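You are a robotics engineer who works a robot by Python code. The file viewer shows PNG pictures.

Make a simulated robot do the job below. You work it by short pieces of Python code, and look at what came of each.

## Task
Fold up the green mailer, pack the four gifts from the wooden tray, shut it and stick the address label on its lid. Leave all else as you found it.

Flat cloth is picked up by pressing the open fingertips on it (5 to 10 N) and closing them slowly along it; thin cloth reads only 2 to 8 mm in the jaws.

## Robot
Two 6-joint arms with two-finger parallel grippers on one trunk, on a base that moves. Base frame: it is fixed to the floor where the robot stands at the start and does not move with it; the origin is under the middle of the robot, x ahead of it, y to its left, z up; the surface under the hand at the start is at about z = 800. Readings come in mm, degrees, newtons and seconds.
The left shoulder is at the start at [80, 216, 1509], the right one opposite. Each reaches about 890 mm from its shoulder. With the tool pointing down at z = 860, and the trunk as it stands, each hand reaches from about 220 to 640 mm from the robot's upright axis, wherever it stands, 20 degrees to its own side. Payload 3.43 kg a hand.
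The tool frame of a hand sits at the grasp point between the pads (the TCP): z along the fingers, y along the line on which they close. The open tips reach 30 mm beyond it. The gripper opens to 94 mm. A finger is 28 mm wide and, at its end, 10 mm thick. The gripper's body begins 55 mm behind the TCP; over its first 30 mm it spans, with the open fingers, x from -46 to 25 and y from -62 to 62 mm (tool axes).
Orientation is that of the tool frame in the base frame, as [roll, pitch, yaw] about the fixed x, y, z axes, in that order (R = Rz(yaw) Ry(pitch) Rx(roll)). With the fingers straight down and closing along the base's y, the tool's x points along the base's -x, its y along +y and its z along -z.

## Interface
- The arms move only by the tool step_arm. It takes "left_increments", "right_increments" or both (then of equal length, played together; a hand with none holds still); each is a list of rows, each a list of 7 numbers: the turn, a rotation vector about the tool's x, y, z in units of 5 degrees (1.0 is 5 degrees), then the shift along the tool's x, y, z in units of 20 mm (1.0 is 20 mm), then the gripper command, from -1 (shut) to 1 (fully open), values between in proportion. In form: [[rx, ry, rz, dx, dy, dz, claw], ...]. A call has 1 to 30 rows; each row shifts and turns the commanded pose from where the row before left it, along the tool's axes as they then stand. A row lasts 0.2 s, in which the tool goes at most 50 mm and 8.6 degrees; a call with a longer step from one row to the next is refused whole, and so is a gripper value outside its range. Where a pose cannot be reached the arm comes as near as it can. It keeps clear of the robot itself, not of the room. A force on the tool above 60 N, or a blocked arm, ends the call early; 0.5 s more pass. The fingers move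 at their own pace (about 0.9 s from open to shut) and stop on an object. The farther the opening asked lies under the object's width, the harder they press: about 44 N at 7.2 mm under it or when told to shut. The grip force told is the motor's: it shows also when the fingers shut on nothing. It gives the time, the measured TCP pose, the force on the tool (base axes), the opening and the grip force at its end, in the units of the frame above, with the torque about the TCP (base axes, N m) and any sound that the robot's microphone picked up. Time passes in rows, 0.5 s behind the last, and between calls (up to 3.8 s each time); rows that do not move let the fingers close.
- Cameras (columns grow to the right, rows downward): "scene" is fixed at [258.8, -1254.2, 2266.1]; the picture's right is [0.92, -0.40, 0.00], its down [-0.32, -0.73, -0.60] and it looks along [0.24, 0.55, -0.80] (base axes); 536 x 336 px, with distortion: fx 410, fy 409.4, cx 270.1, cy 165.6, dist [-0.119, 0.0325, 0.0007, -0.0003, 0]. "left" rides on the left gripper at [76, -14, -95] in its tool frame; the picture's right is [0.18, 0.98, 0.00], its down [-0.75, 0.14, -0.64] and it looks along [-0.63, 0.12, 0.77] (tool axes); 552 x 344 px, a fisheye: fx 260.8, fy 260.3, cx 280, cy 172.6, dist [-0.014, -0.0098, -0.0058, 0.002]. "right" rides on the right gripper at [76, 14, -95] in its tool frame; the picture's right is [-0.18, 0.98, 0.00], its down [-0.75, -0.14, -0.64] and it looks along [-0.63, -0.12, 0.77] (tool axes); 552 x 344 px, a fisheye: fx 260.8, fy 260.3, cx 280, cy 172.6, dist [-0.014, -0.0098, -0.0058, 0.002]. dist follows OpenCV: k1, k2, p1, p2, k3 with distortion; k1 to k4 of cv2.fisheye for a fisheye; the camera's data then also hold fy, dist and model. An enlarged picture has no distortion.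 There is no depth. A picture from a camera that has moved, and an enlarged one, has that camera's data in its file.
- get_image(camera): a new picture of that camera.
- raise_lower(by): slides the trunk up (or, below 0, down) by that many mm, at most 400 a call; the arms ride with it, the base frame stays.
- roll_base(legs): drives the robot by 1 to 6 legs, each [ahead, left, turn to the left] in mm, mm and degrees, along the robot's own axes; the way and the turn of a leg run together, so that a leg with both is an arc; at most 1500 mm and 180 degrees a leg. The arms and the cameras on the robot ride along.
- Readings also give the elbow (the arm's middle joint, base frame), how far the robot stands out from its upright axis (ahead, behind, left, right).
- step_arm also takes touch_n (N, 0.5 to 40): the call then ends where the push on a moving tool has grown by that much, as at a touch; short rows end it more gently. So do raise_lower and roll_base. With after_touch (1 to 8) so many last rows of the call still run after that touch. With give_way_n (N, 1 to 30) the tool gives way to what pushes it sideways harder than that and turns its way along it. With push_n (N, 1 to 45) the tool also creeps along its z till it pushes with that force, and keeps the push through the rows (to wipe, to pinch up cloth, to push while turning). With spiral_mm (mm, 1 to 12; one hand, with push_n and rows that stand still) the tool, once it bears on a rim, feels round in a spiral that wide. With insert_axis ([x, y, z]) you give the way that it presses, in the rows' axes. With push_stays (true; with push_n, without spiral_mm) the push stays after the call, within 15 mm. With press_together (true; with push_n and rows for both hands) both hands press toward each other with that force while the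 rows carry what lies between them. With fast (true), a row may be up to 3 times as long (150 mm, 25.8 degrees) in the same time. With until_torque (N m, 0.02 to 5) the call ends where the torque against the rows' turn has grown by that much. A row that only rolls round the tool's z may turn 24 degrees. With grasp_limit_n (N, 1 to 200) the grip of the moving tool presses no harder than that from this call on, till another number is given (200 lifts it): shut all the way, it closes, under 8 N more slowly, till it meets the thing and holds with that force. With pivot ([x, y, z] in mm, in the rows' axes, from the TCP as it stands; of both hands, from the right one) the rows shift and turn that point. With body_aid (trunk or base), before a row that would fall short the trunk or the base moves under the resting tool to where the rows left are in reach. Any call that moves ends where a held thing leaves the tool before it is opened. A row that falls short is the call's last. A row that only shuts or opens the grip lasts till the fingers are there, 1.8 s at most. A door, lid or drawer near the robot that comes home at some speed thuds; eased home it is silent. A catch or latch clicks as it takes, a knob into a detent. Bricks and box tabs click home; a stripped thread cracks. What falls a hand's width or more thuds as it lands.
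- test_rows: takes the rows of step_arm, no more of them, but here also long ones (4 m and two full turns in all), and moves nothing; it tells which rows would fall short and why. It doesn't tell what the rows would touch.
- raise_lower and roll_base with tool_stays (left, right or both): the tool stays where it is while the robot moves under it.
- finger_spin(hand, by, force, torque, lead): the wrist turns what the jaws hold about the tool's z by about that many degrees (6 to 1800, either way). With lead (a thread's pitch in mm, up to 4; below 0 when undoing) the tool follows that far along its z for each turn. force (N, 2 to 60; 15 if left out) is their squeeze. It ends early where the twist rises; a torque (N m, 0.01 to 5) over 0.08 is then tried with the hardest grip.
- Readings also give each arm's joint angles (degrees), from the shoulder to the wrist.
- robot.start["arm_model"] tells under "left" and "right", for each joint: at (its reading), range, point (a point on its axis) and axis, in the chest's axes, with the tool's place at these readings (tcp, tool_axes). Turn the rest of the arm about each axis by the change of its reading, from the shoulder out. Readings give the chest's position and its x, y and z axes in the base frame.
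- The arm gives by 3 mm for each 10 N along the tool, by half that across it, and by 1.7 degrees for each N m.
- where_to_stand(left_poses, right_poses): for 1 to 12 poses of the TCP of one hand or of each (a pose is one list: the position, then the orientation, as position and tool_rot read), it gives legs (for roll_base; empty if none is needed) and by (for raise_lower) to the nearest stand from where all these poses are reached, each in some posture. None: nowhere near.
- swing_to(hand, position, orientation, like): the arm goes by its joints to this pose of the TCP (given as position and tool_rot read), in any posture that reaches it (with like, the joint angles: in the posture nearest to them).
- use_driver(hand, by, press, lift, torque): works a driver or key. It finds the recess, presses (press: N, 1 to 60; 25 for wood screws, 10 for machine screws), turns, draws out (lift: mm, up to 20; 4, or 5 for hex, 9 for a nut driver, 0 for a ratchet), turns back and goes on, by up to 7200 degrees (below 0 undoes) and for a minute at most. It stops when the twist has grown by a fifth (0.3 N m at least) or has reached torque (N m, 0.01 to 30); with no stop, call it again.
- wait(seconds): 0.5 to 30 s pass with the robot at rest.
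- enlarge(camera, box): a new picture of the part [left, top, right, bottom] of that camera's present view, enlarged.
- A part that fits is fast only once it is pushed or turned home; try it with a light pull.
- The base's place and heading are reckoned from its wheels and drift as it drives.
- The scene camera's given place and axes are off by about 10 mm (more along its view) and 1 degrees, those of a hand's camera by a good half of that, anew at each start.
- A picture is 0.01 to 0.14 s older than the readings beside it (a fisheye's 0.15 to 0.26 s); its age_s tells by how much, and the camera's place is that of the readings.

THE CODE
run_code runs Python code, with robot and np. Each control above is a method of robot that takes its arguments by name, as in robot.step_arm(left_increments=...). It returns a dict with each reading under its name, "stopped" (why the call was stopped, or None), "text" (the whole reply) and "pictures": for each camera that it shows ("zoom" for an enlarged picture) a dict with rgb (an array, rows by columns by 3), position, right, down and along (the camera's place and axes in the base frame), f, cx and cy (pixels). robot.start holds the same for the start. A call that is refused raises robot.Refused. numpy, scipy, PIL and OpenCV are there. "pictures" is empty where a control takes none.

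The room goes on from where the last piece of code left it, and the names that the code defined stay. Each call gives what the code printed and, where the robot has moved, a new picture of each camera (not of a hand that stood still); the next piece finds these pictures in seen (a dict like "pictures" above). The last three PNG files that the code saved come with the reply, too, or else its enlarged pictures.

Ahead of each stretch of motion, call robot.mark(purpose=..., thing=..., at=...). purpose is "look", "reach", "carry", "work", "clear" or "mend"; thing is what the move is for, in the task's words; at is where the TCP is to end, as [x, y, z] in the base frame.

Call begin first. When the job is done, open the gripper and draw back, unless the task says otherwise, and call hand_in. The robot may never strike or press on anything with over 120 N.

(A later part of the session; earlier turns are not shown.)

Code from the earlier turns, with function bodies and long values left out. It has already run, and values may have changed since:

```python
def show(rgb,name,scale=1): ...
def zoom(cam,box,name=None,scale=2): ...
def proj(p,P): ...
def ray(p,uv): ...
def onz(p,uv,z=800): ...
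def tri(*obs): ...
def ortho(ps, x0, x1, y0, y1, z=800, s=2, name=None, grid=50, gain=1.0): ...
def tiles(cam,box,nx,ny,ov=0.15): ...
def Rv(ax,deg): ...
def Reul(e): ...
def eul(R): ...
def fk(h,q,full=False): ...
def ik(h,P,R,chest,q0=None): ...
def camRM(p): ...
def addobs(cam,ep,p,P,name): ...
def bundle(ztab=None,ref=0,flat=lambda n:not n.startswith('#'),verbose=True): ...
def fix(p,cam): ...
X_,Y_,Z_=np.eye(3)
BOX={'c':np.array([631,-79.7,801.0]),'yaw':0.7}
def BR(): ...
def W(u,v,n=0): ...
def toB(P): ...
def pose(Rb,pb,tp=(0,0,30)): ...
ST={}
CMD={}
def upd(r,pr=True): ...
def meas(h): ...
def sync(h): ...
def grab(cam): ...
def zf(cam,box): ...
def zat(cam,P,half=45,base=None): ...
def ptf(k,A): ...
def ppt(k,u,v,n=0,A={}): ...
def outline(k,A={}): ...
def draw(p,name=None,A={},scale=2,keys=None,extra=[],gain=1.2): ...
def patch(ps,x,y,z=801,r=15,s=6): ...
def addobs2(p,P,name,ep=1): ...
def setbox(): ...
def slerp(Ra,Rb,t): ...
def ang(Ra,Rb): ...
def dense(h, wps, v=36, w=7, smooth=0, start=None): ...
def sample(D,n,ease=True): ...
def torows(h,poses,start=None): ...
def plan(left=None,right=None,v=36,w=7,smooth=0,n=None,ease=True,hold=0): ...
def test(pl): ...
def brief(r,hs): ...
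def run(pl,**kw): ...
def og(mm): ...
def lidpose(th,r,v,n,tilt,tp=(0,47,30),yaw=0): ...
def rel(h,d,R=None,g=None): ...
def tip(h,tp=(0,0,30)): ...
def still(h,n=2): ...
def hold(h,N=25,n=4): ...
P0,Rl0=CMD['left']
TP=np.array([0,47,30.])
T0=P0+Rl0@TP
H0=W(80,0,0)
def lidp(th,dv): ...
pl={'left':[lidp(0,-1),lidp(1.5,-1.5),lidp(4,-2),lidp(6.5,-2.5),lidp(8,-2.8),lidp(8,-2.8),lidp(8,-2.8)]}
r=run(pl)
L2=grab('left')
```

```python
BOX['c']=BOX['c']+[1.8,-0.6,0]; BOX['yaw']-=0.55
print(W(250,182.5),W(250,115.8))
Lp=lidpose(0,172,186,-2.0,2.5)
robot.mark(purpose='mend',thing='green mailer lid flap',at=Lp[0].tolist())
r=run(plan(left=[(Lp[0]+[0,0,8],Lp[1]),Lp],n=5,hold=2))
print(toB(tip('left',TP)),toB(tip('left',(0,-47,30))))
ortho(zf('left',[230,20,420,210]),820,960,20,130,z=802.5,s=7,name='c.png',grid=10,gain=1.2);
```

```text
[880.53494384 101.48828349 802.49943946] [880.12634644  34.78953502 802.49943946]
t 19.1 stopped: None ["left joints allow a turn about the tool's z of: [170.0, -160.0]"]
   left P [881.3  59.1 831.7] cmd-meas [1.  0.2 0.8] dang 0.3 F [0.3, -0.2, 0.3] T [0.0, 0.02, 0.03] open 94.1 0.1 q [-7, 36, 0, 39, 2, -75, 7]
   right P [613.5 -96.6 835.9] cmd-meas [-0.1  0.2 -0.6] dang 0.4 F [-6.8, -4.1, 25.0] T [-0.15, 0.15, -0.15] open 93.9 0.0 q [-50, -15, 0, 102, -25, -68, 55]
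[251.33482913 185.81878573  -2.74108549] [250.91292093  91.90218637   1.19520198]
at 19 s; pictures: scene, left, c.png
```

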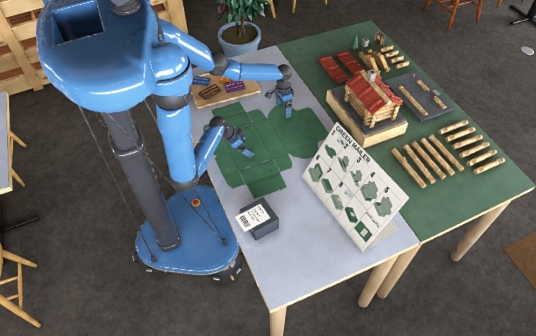

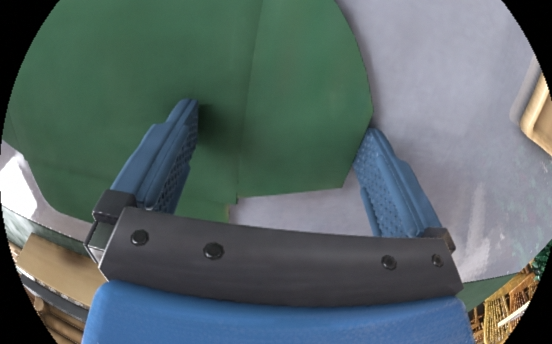

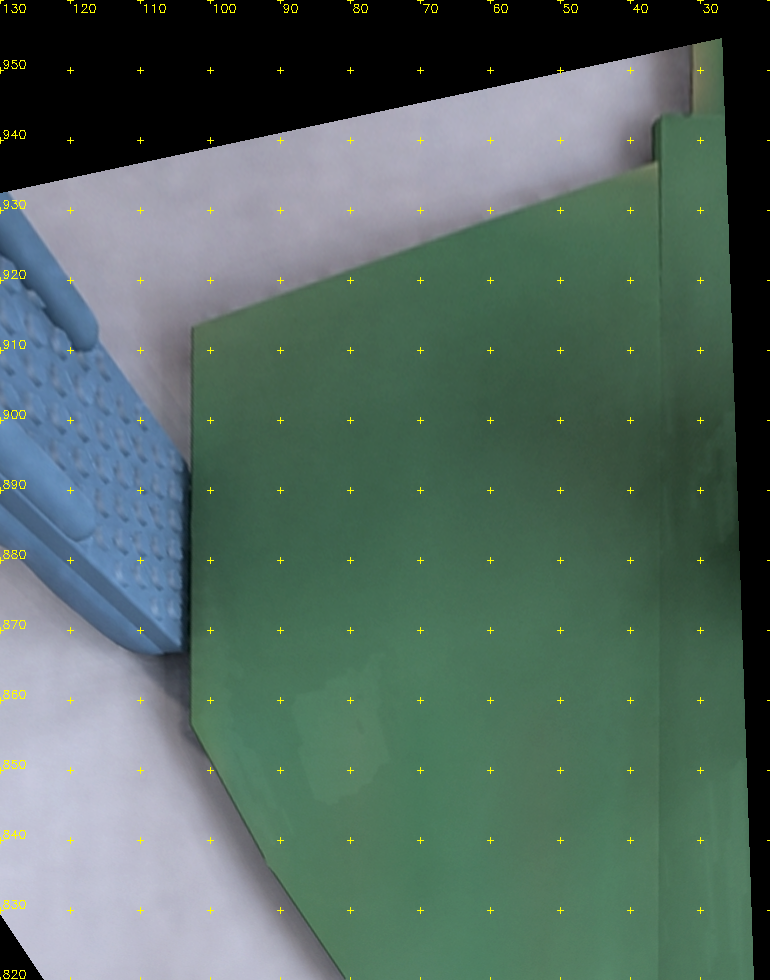

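```python
P0,Rl0=CMD['left']; b0=toB(tip('left',TP))
def arcp(al,dl,vc=115.8,L=67):
    a=np.radians(al); v=vc+L*np.cos(a)+1.4*np.sin(a)-dl; n=-1.25+L*np.sin(a)-1.4*np.cos(a)
    return (P0+BR()@[0,v-b0[1],n+2.65],Rl0,1.0)
pl={'left':[arcp(0,1),arcp(1,2.5),arcp(8,3.2),arcp(20,4),arcp(33,5),arcp(45,5.5),arcp(52,6),arcp(52,6),arcp(52,6)]}
robot.mark(purpose='work',thing='green mailer lid flap',at=pl['left'][-1][0].tolist())
r=run(pl)
print(toB(tip('left',TP)))
L2=grab('left'); draw(L2,'a.png',A={'dustL':52},scale=2.5)
draw(zf('scene',[215,70,345,180]),'b.png',A={'dustL':52});
```

```text
t 21.0 stopped: None ["left joints allow a turn about the tool's z of: [180.0, -160.0]"]
   left P [880.6  26.7 885.1] cmd-meas [ 1.5 -1.   0.8] dang 0.3 F [-0.3, -0.9, 0.3] T [-0.01, -0.02, 0.0] open 94.1 0.0 q [-11, 34, 0, 54, 2, -86, 10]
   right P [614.3 -96.2 835.3] cmd-meas [-0.9 -0.2  0. ] dang 0.6 F [-5.8, -5.1, 24.9] T [-0.15, 0.09, -0.32] open 93.9 0.1 q [-50, -15, 0, 102, -25, -68, 55]
[250.83332136 153.41510554  50.65891451]
at 21 s; pictures: scene, left, a.png, b.png
```

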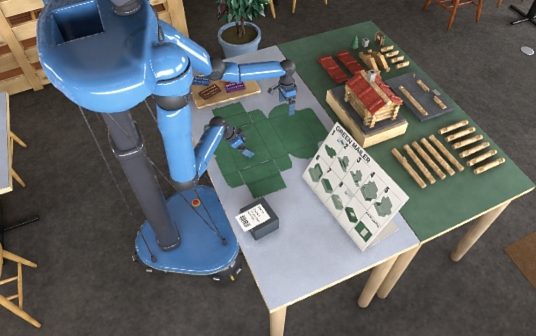

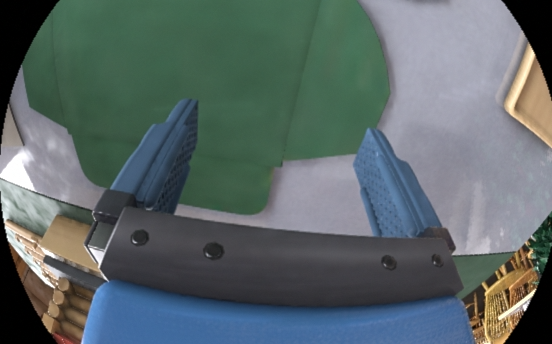

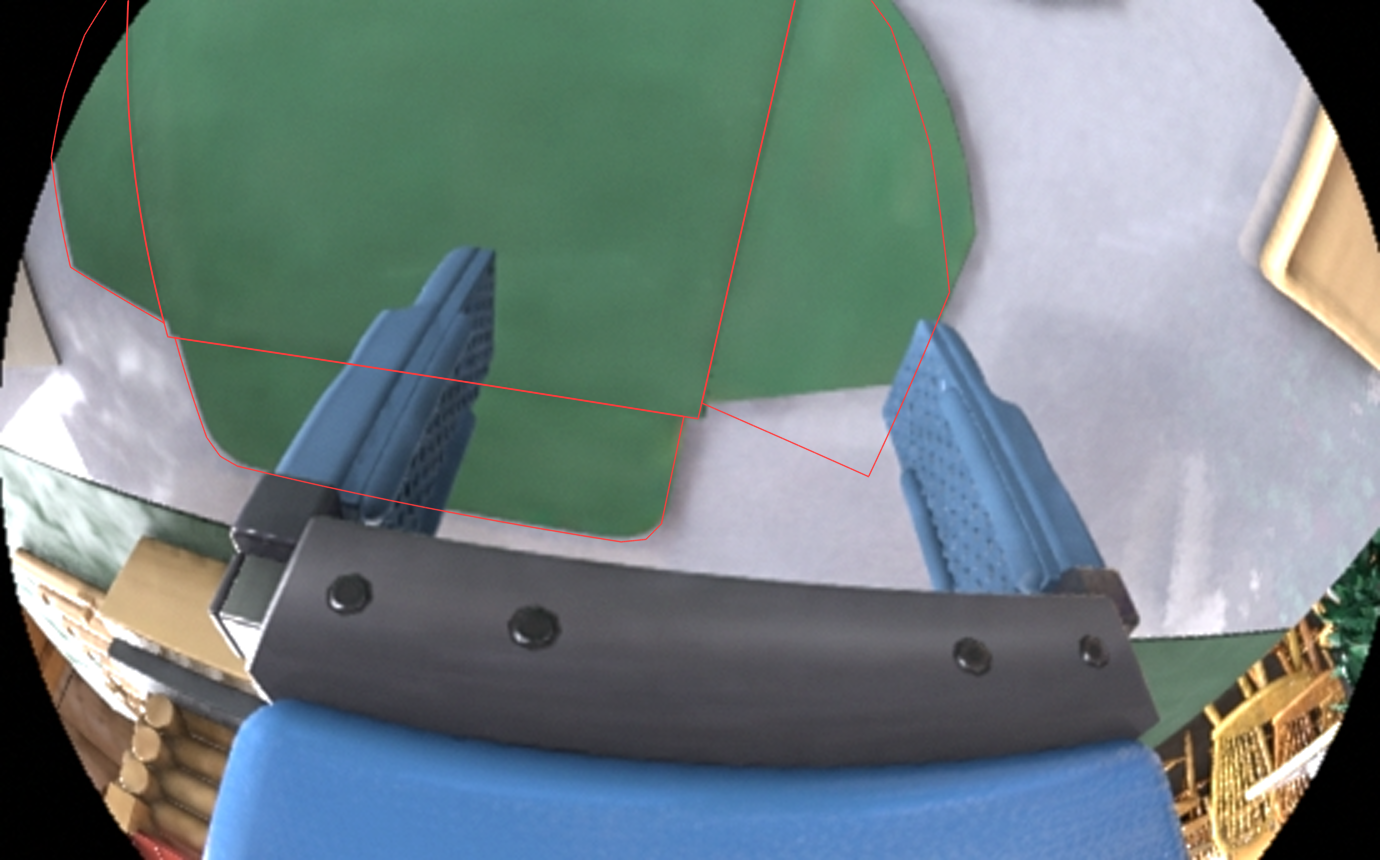

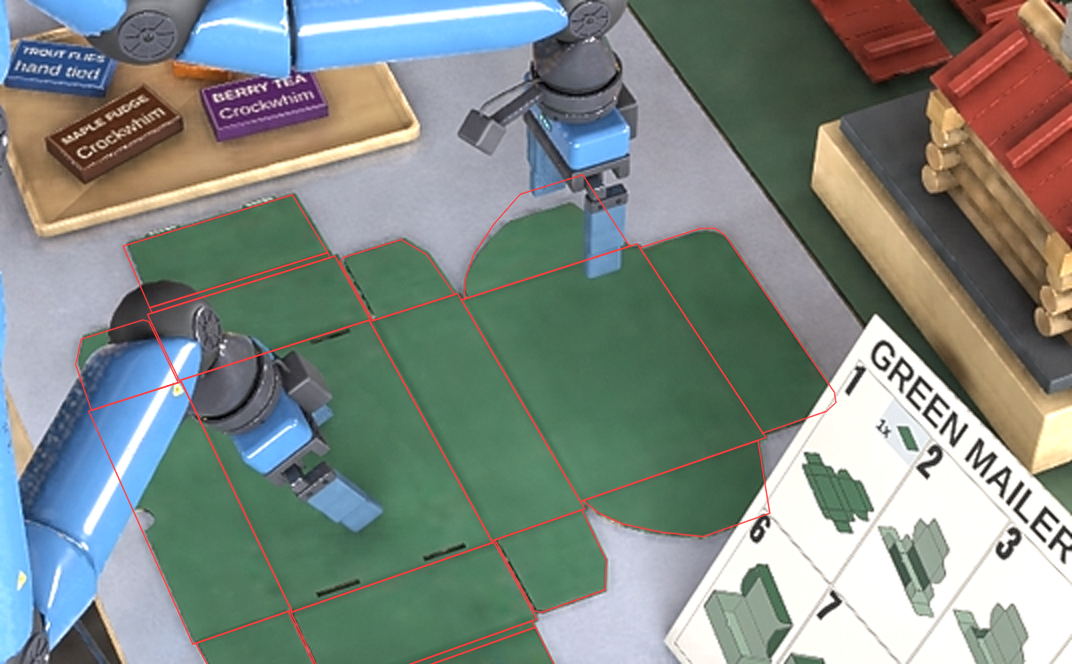

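```python
z=zf('left',[260,10,420,190]); ortho(z,820,960,20,130,z=802.5,s=7,name='a.png',grid=10,gain=1.2)
show(np.clip(zoom('left',[345,115,410,180])['rgb']*1.2,0,255).astype(np.uint8),'b.png',2)
zoom('scene',[255,95,305,135],'c.png');
```

```text
at 21 s; pictures: a.png, b.png, c.png
```

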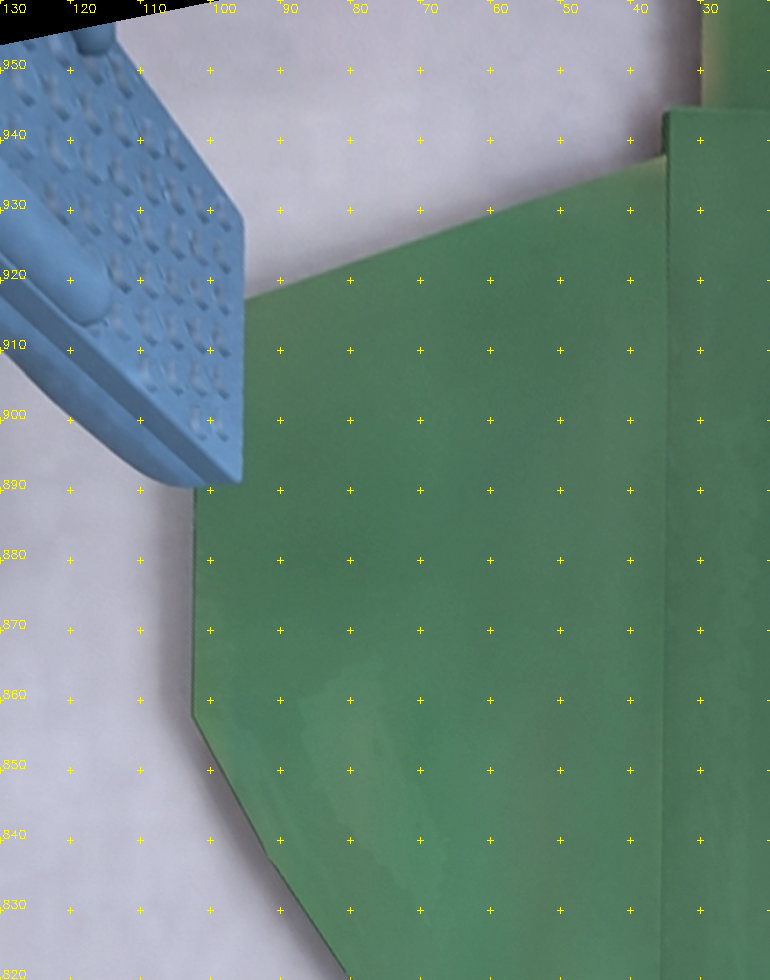

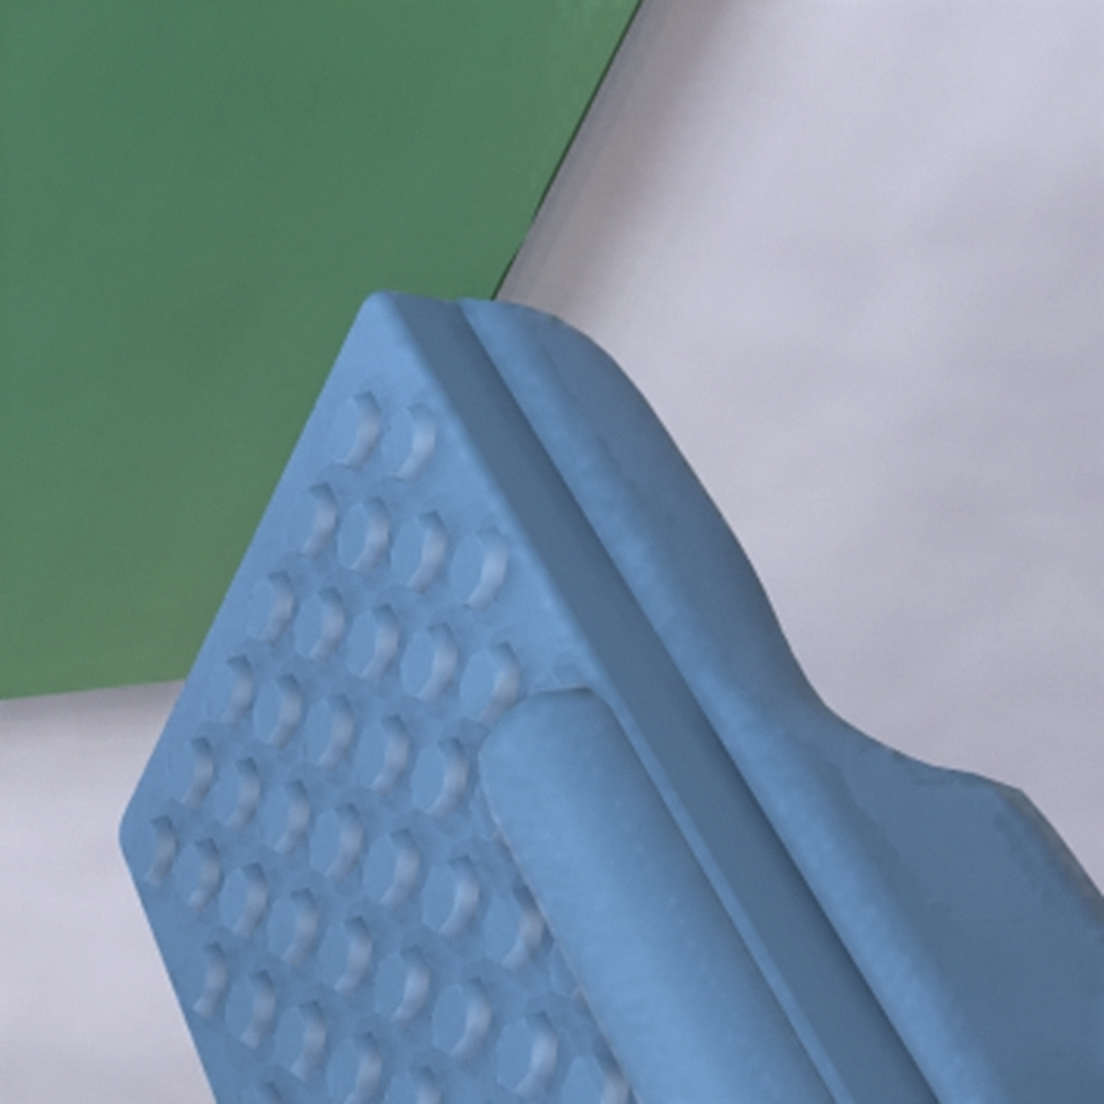

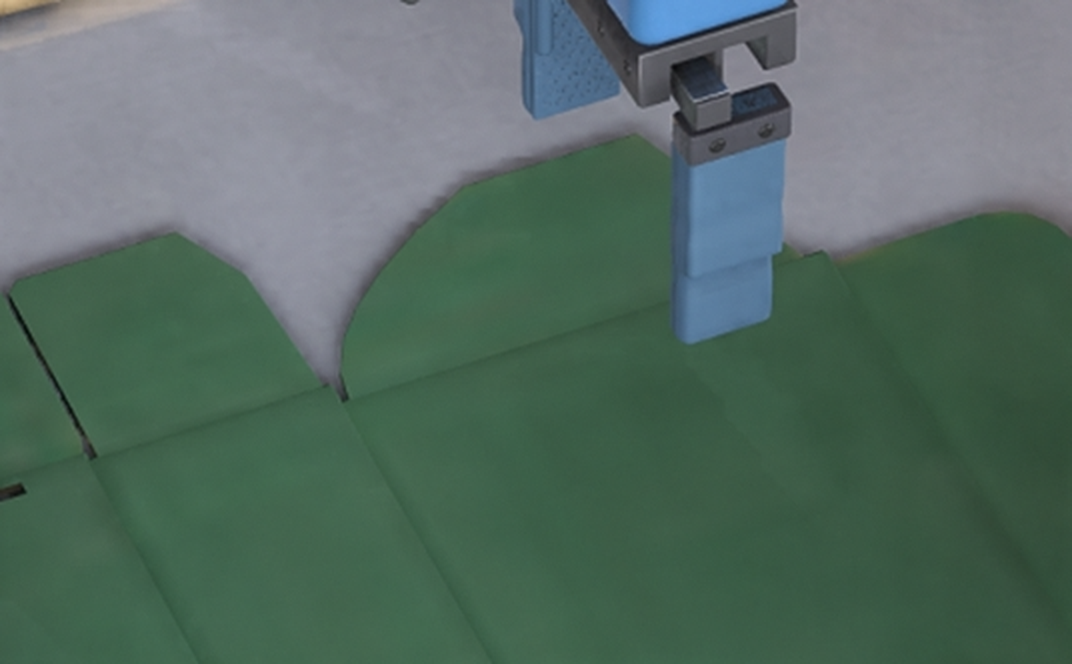

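```python
hold('right',38,3)
off_=CMD['left'][0]-meas('left')[0]
Lp=lidpose(0,172,186.5,-2.8,2.5); Lp=(Lp[0]+[0,0,0.8],Lp[1])
robot.mark(purpose='mend',thing='green mailer lid flap',at=Lp[0].tolist())
r=run(plan(left=[(Lp[0]+[0,0,22],Lp[1]),(Lp[0]+[0,0,6],Lp[1]),Lp],n=6,smooth=4))
print(toB(tip('left',TP)))
r=run(plan(left=[rel('left',[0,-6.5,-0.3])],n=3,ease=False,hold=3))
print(toB(tip('left',TP)))
show(np.clip(zoom('left',[335,105,410,185])['rgb']*1.2,0,255).astype(np.uint8),'b.png',1.5)
```

```text
t 21.8 stopped: None ["right joints allow a turn about the tool's z of: [110.0, -220.0]"]
   left P [880.5  26.3 885.8] cmd-meas [ 1.6 -0.6  0.1] dang 0.4 F [0.1, 0.7, 0.3] T [0.01, -0.01, -0.01] open 94.1 0.0 q [-11, 34, 0, 53, 2, -86, 10]
   right P [614.5 -96.2 835.3] cmd-meas [0. 0. 0.] dang 0.0 F [-13.3, -3.2, 34.3] T [-0.2, 0.29, -0.28] open 93.9 0.0 q [-50, -15, 0, 102, -25, -68, 55]
t 24.0 stopped: None ["left joints allow a turn about the tool's z of: [170.0, -160.0]"]
   left P [880.6  61.9 833.5] cmd-meas [ 1.7 -2.1 -1. ] dang 0.4 F [0.9, 0.6, -0.5] T [0.05, 0.01, -0.01] open 94.1 0.0 q [-7, 36, 0, 38, 2, -74, 6]
   right P [614.6 -96.1 835.2] cmd-meas [-0.1 -0.1  0.1] dang 0.1 F [-11.9, -6.2, 37.7] T [-0.23, 0.3, -0.29] open 93.9 0.0 q [-49, -15, 0, 102, -24, -68, 55]
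[250.5691464  188.67083363  -0.86068911]
t 25.3 stopped: None ["left joints allow a turn about the tool's z of: [180.0, -160.0]"]
   left P [881.5  57.6 831.2] cmd-meas [ 0.8 -4.3  1. ] dang 0.6 F [1.1, 5.6, 0.0] T [0.16, 0.01, -0.02] open 94.1 0.0 q [-8, 37, 0, 38, 2, -74, 7]
   right P [614.7 -96.1 835.2] cmd-meas [-0.2 -0.1  0.1] dang 0.1 F [-12.3, -7.4, 38.0] T [-0.19, 0.28, -0.34] open 93.9 0.0 q [-49, -15, 0, 102, -24, -68, 55]
[251.51890016 184.5422499   -2.92100715]
at 25 s; pictures: scene, left, b.png
```

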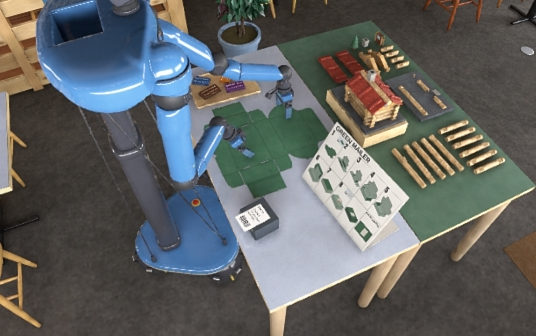

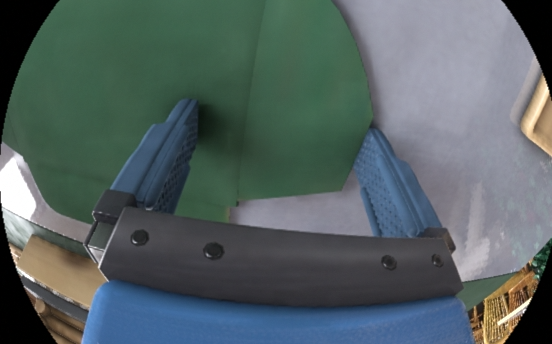

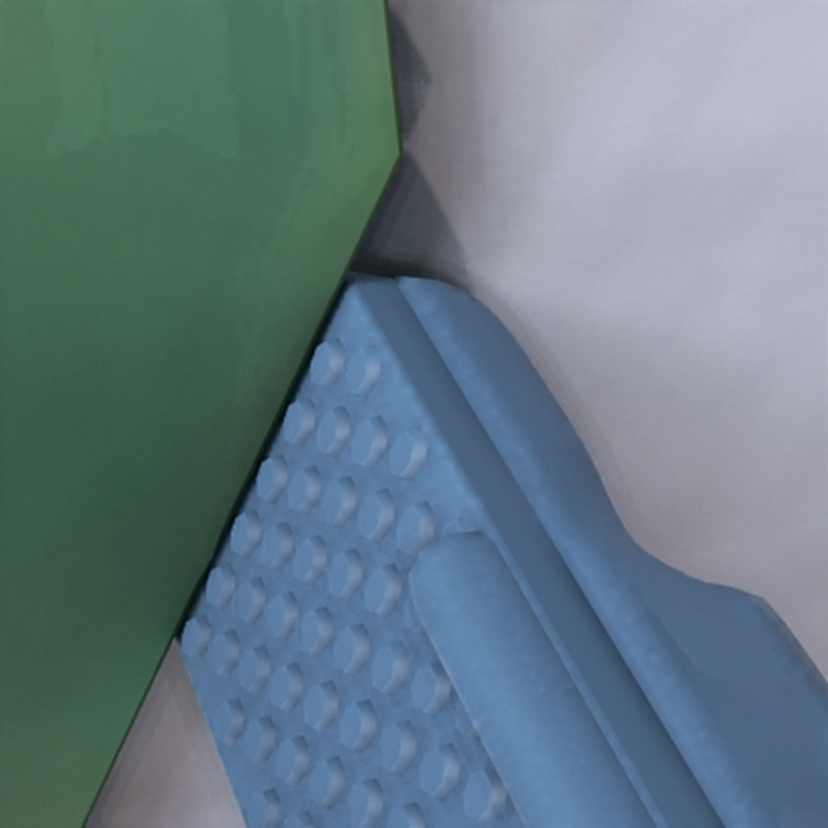

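```python
robot.mark(purpose='work',thing='green mailer lid flap',at=(CMD['left'][0]+[0,-1.5,4]).tolist())
r=run(plan(left=[rel('left',[0,-1.2,0]),rel('left',[0,-1.5,4])],n=3,ease=False,hold=3))
print(toB(tip('left',TP)))
show(np.clip(zoom('left',[335,105,410,185])['rgb']*1.2,0,255).astype(np.uint8),'b.png',1.5)
```

```text
t 26.2 stopped: stopped in row 3 (right hand): the force on the tool passed its limit at 79 N (the readings are from after the stop); the commanded pose is now the measured one ["left joints allow a turn about the tool's z of: [180.0, -160.0]", 'stops so far: 1, the hardest at 79 N', 'stopped in row 3 (right hand): the force on the tool passed its limit at 79 N (the readings are from after the stop); the commanded pose is now the measured one']
   left P [885.6  55.2 831.4] cmd-meas [0. 0. 0.] dang 0.0 F [-1.0, 1.2, 2.0] T [0.1, 0.03, 0.0] open 94.1 0.1 q [-8, 37, 0, 38, 2, -75, 7]
   right P [618.7 -96.1 836.5] cmd-meas [-4.2 -0.1 -1.2] dang 0.3 F [-0.1, -0.6, 4.4] T [0.01, -0.03, -0.08] open 93.8 0.0 q [-50, -15, 0, 102, -25, -68, 55]
[255.47181159 182.33306713  -2.48011857]
at 26 s; hardest force stop 79 N; pictures: scene, right, left, b.png
```

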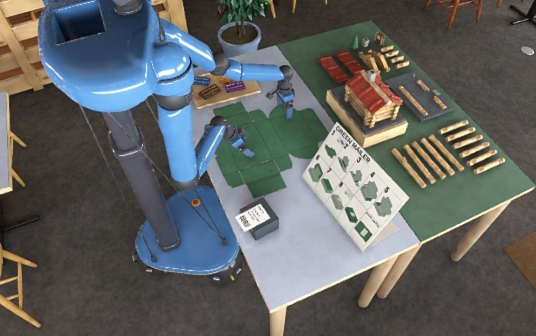

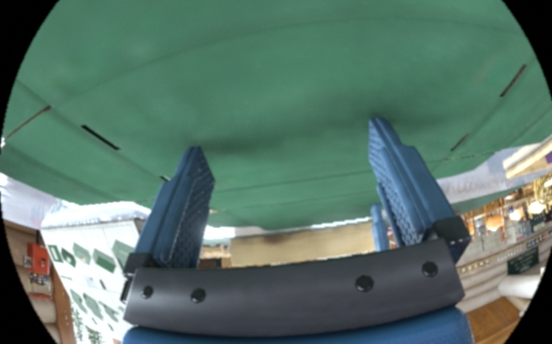

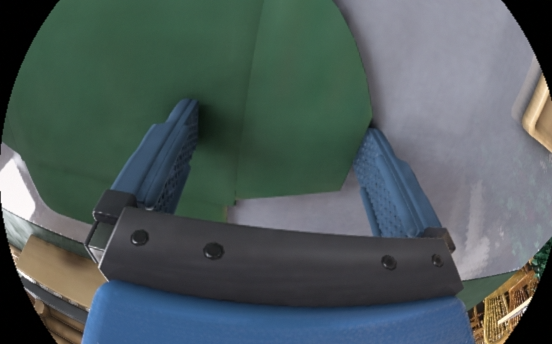

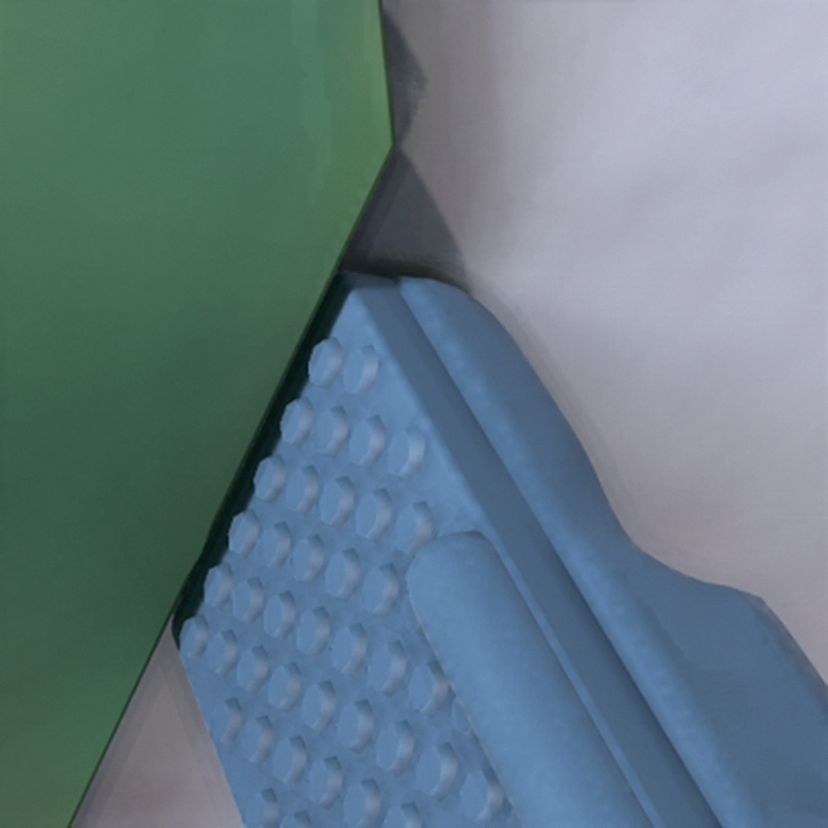

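```python
print(r['text'])
sync('right'); sync('left')
draw(zf('scene',[195,70,345,200]),'b.png'); draw(grab('left'),'a.png',scale=2.5);
```

```text
time_s: 26.2
left_position: [885.6, 55.2, 831.4]
left_tool_rot: [-178.3, 0.3, 179.7]
left_force: [-1.0, 1.2, 2.0]
left_wrist_torque: [0.1, 0.03, 0.0]
left_opening: 94.1
left_grasp_force: 0.1
left_joint angles: [-8.0, 36.6, 0.0, 38.5, 1.7, -74.7, 7.4]
left_elbow: [590.6, 102.3, 1153.2]
right_position: [618.7, -96.1, 836.5]
right_tool_rot: [-179.9, 30.5, 179.6]
right_force: [-0.1, -0.6, 4.4]
right_wrist_torque: [0.01, -0.03, -0.08]
right_opening: 93.8
right_grasp_force: 0.0
right_joint angles: [-49.5, -14.9, 0.0, 102.5, -24.6, -68.5, 54.8]
right_elbow: [308.4, -331.9, 1063.1]
left joints allow a turn about the tool's z of: [180.0, -160.0]
trunk travel left (down, up): [-755.0, 85.0]
robot x, y, heading: [265.4, -74.2, -0.4]
stands out: [665.0, 410.0, 357.0, 359.0]
chest position: [267.0, -75.3, 1423.1]
chest axes: [[1.0, -0.0047, -0.0004], [0.0047, 1.0, 0.0003], [0.0004, -0.0003, 1.0]]
stops so far: 1, the hardest at 79 N
stopped in row 3 (right hand): the force on the tool passed its limit at 79 N (the readings are from after the stop); the commanded pose is now the measured one
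at 26 s; pictures: b.png, a.png
```

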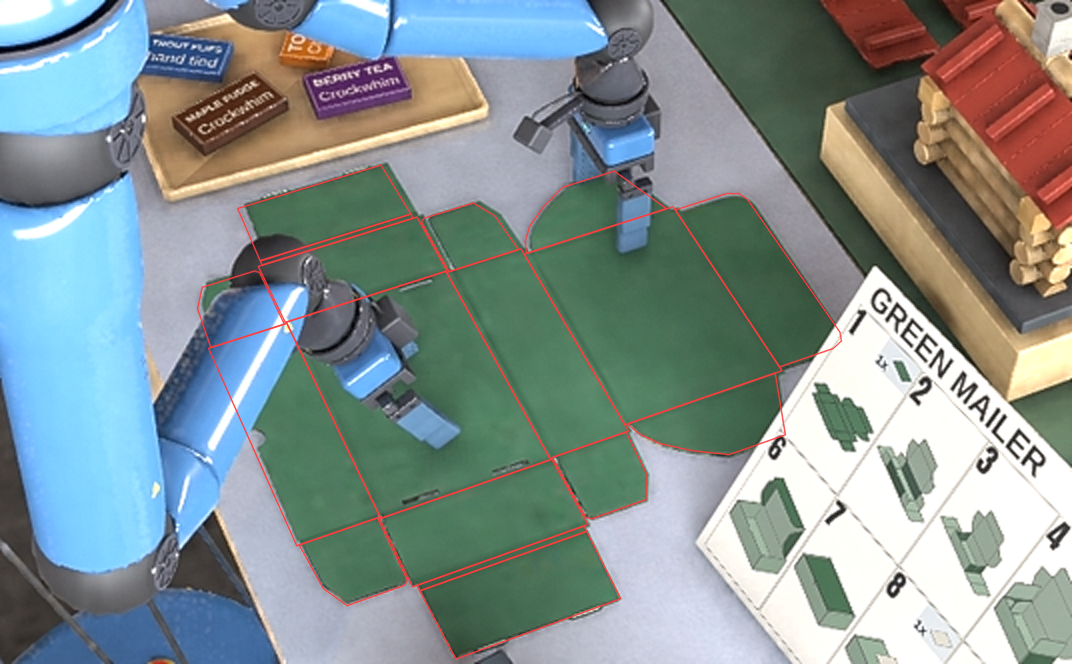

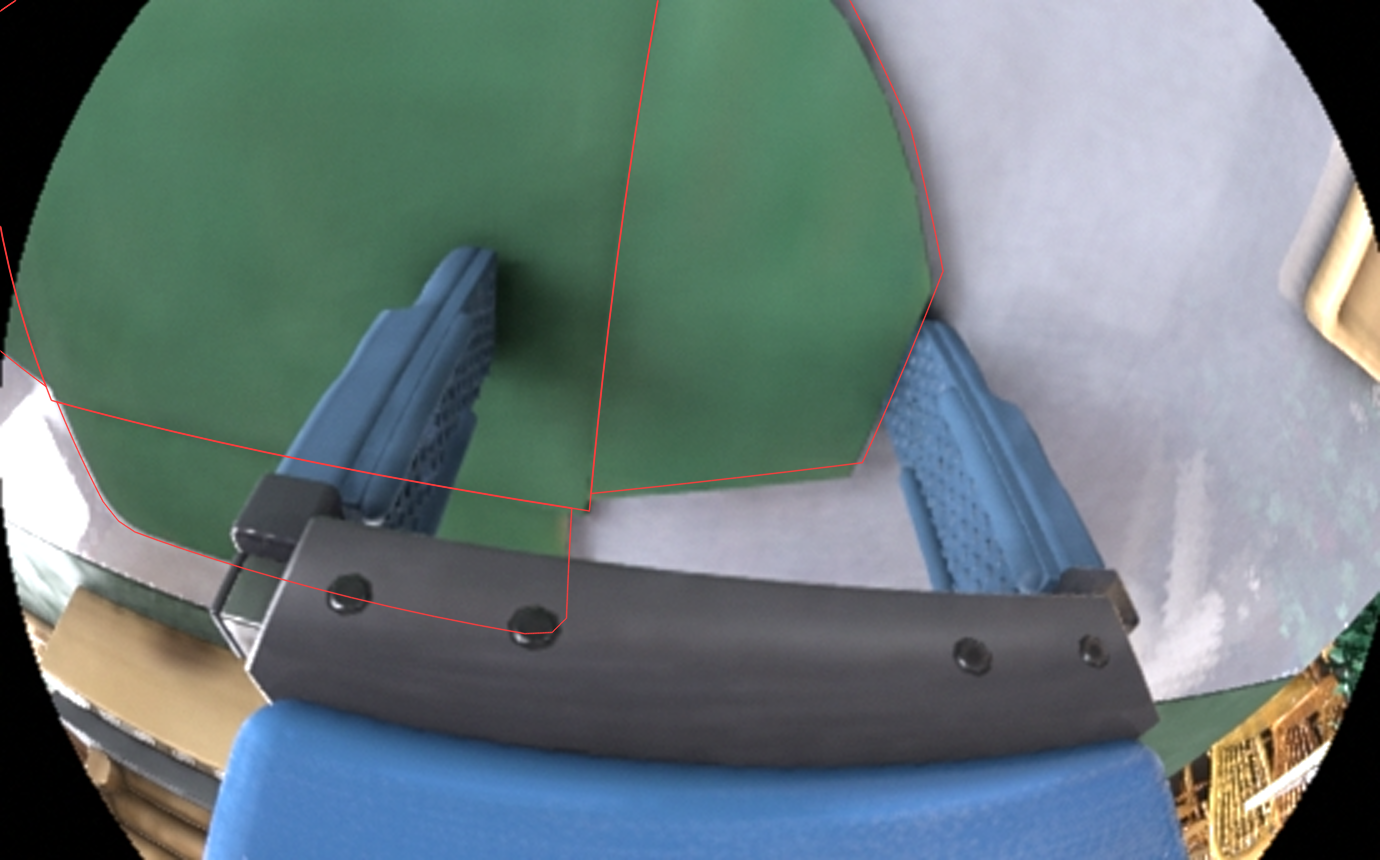

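```python
hold('right',20,3); sync('left')
r=run(plan(left=[rel('left',[0,-4.5,0.3])],n=3,ease=False,hold=2))
print(toB(tip('left',TP)))
za=zoom('left',[335,105,410,185])['rgb']
r=run(plan(left=[rel('left',[0,-1,4])],n=2,ease=False,hold=3))
print(toB(tip('left',TP)))
zb=zoom('left',[335,105,410,185])['rgb']
show(np.clip(np.hstack([za,zb])*1.2,0,255).astype(np.uint8),'b.png',1.3)
```

```text
t 27.0 stopped: None ["right joints allow a turn about the tool's z of: [110.0, -220.0]", 'stops so far: 1, the hardest at 79 N']
   left P [882.   56.4 831. ] cmd-meas [ 3.6 -1.2  0.4] dang 0.4 F [0.4, -0.6, 0.6] T [0.08, -0.02, 0.01] open 94.1 0.0 q [-8, 37, 0, 38, 2, -74, 7]
   right P [618.3 -96.2 836. ] cmd-meas [0. 0. 0.] dang 0.0 F [-5.0, -1.2, 17.9] T [-0.16, 0.1, -0.03] open 93.9 0.0 q [-49, -15, 0, 102, -25, -68, 55]
t 28.1 stopped: None ["left joints allow a turn about the tool's z of: [180.0, -160.0]", 'stops so far: 1, the hardest at 79 N']
   left P [883.7  54.2 831.9] cmd-meas [-1.7 -2.3 -0.6] dang 0.4 F [2.2, 6.5, 0.3] T [0.2, -0.04, -0.14] open 94.1 0.1 q [-8, 36, 0, 38, 2, -74, 7]
   right P [618.7 -96.1 836. ] cmd-meas [-0.4 -0.1  0. ] dang 0.1 F [-5.8, -4.7, 18.5] T [-0.14, 0.13, -0.17] open 93.9 0.0 q [-49, -15, 0, 102, -25, -68, 55]
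[254.06352576 181.3731662   -1.8983437 ]
t 29.2 stopped: None ["left joints allow a turn about the tool's z of: [180.0, -160.0]", 'stops so far: 1, the hardest at 79 N']
   left P [884.8  53.4 835.3] cmd-meas [-2.8 -2.5  0. ] dang 0.7 F [3.5, 6.5, -0.3] T [0.2, -0.09, -0.17] open 94.1 0.3 q [-8, 36, 0, 40, 2, -75, 8]
   right P [619.5 -96.1 835.3] cmd-meas [-1.2 -0.1  0.7] dang 0.4 F [-5.1, -5.2, 19.3] T [-0.11, 0.13, -0.26] open 93.9 0.0 q [-49, -15, 0, 102, -25, -68, 55]
[255.35748709 180.63249735   1.58356742]
at 29 s; pictures: scene, left, b.png
```

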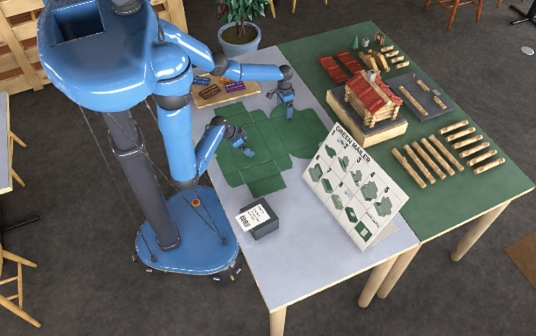

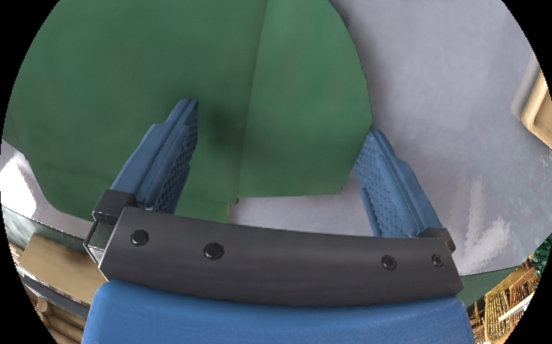

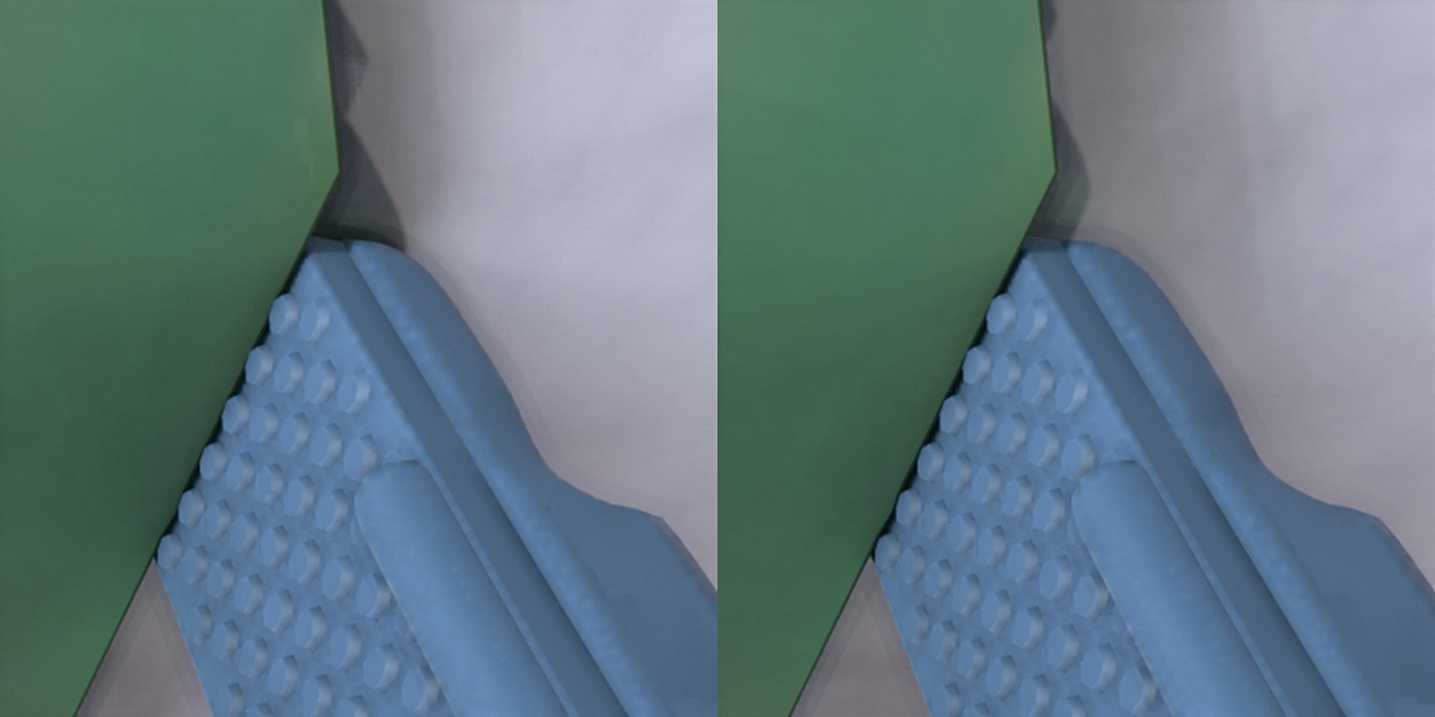

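```python
draw(zf('scene',[195,70,345,200]),'b.png',keys=['floor']); draw(grab('right'),'a.png',scale=2.5,keys=['floor']);
```

```text
at 29 s; pictures: b.png, a.png
```

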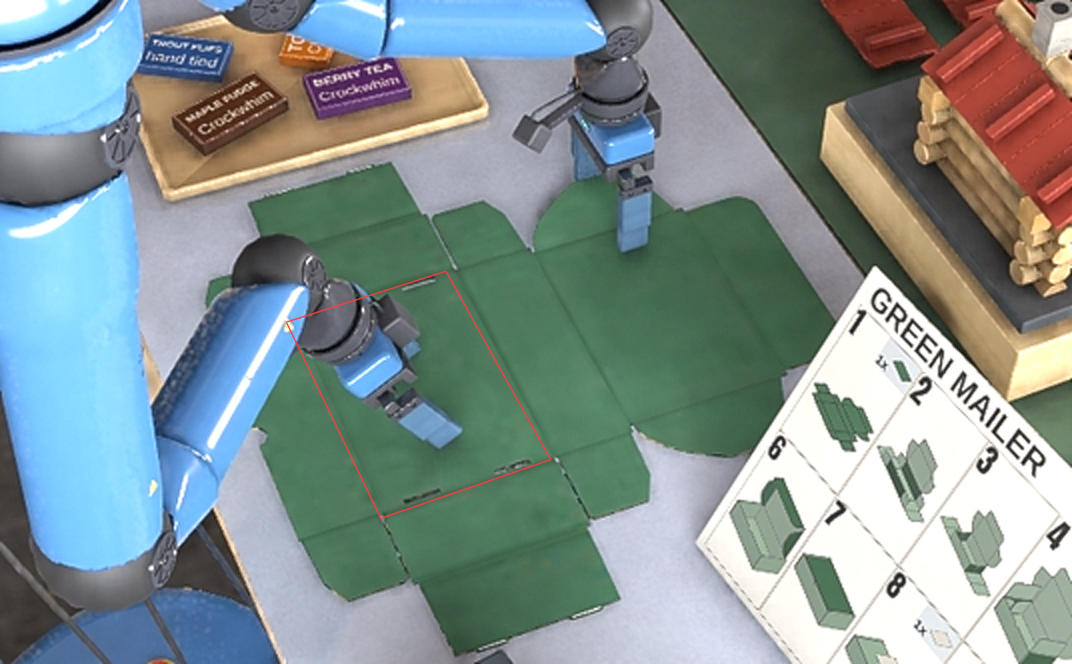

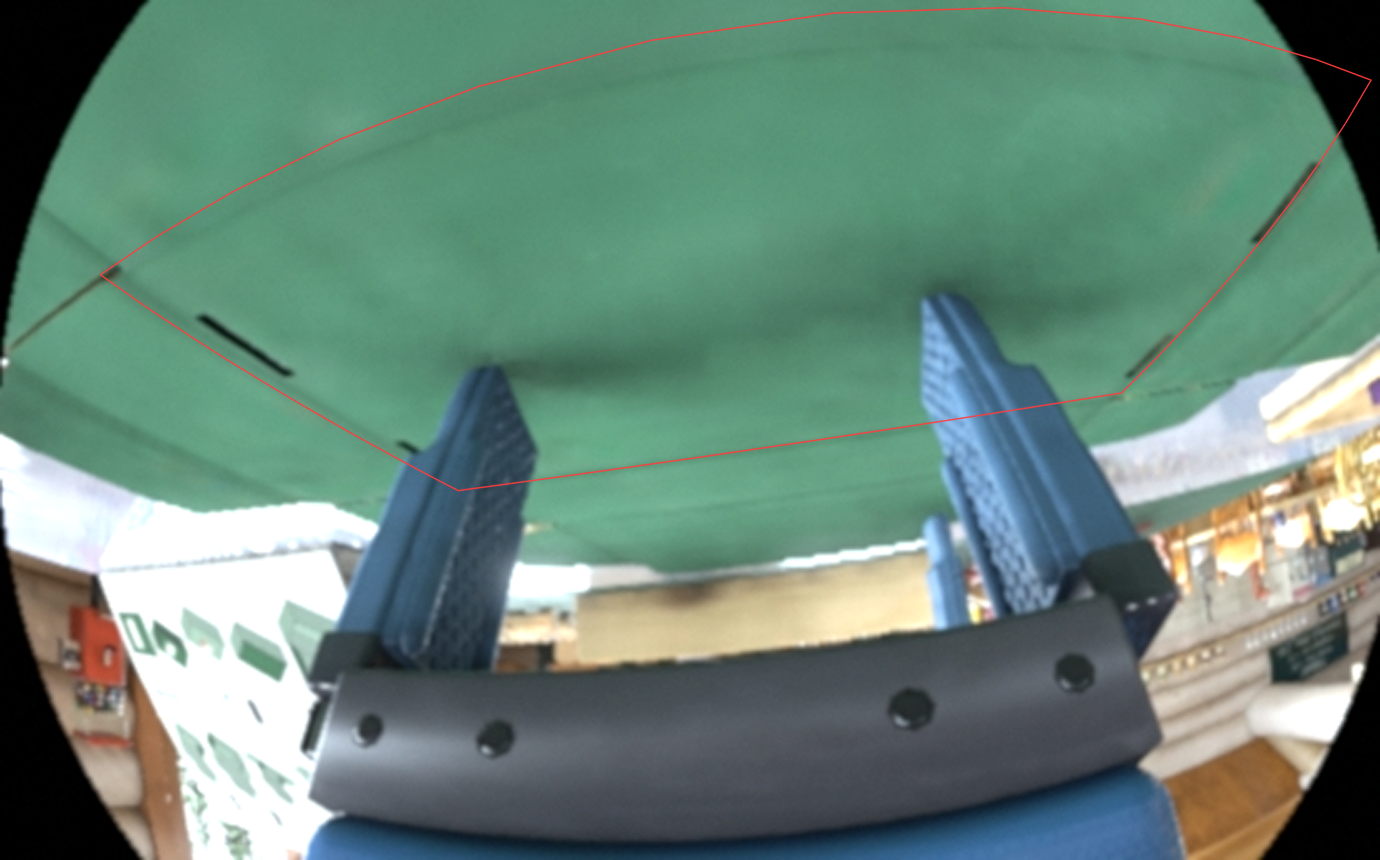

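```python
P0,Rl0=CMD['left']; al0=3.0
def flapd(al,ex,L=67):
    a=np.radians(al); b=np.radians(al0); return (P0+BR()@[0,L*(np.cos(a)-np.cos(b))-ex,L*(np.sin(a)-np.sin(b))],Rl0,1.0)
def brief(r,hs):
    print('t',r['time_s'],'stopped:',r['stopped'],[l for l in r['text'].split('\n') if not l.startswith(('left_','right_','time_s','trunk travel','robot x','stands out','chest','left joints','right joints','stops so far','stopped in'))])
    for h in ('left','right'):
        P,R=meas(h); print('  ',h,'P',P,'c-m',(CMD[h][0]-P).round(1),'%.1f'%ang(R,CMD[h][1]),'F',ST[h+'_force'],'T',ST[h+'_wrist_torque'],'open',ST[h+'_opening'],ST[h+'_grasp_force'],'q',[round(a) for a in ST[h+'_joint angles']])
ims=[]
for seq in ([(6,.2),(9,.4),(12,.6)],[(15,.8),(18,1),(21,1.2)]):
    pl={'left':[flapd(*s) for s in seq]+[flapd(*seq[-1])]*2}
    r=run(pl); print(toB(tip('left',TP)))
    ims.append(zoom('left',[335,105,410,185])['rgb'])
    if r['stopped'] or ST['left_force'][1]<2: break
show(np.clip(np.hstack(ims)*1.2,0,255).astype(np.uint8),'b.png',1.3)
```

```text
t 30.3 stopped: None []
   left P [884.5  51.  846.8] c-m [-2.5 -2.1 -1.1] 0.7 F [4.3, 7.6, 0.5] T [0.17, -0.15, -0.28] open 94.1 0.3 q [-9, 35, 0, 44, 1, -78, 8]
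   right P [619.6 -96.1 835.3] c-m [-1.3 -0.1  0.7] 0.5 F [-5.2, -4.5, 20.0] T [-0.1, 0.12, -0.3] open 93.9 0.1 q [-49, -15, 0, 102, -25, -68, 55]
[255.07219487 178.23070461  13.08356742]
t 31.4 stopped: None []
   left P [884.7  48.3 856.9] c-m [-2.7 -3.  -1.1] 0.7 F [3.1, 7.2, 0.7] T [0.24, -0.08, -0.18] open 94.1 0.5 q [-9, 35, 0, 47, 1, -80, 8]
   right P [619.7 -96.2 835.3] c-m [-1.4  0.   0.7] 0.5 F [-5.4, -5.5, 19.6] T [-0.1, 0.11, -0.34] open 93.9 0.1 q [-49, -15, 0, 102, -25, -68, 55]
[255.28873104 175.53198045  23.18356742]
at 31 s; pictures: scene, left, b.png
```

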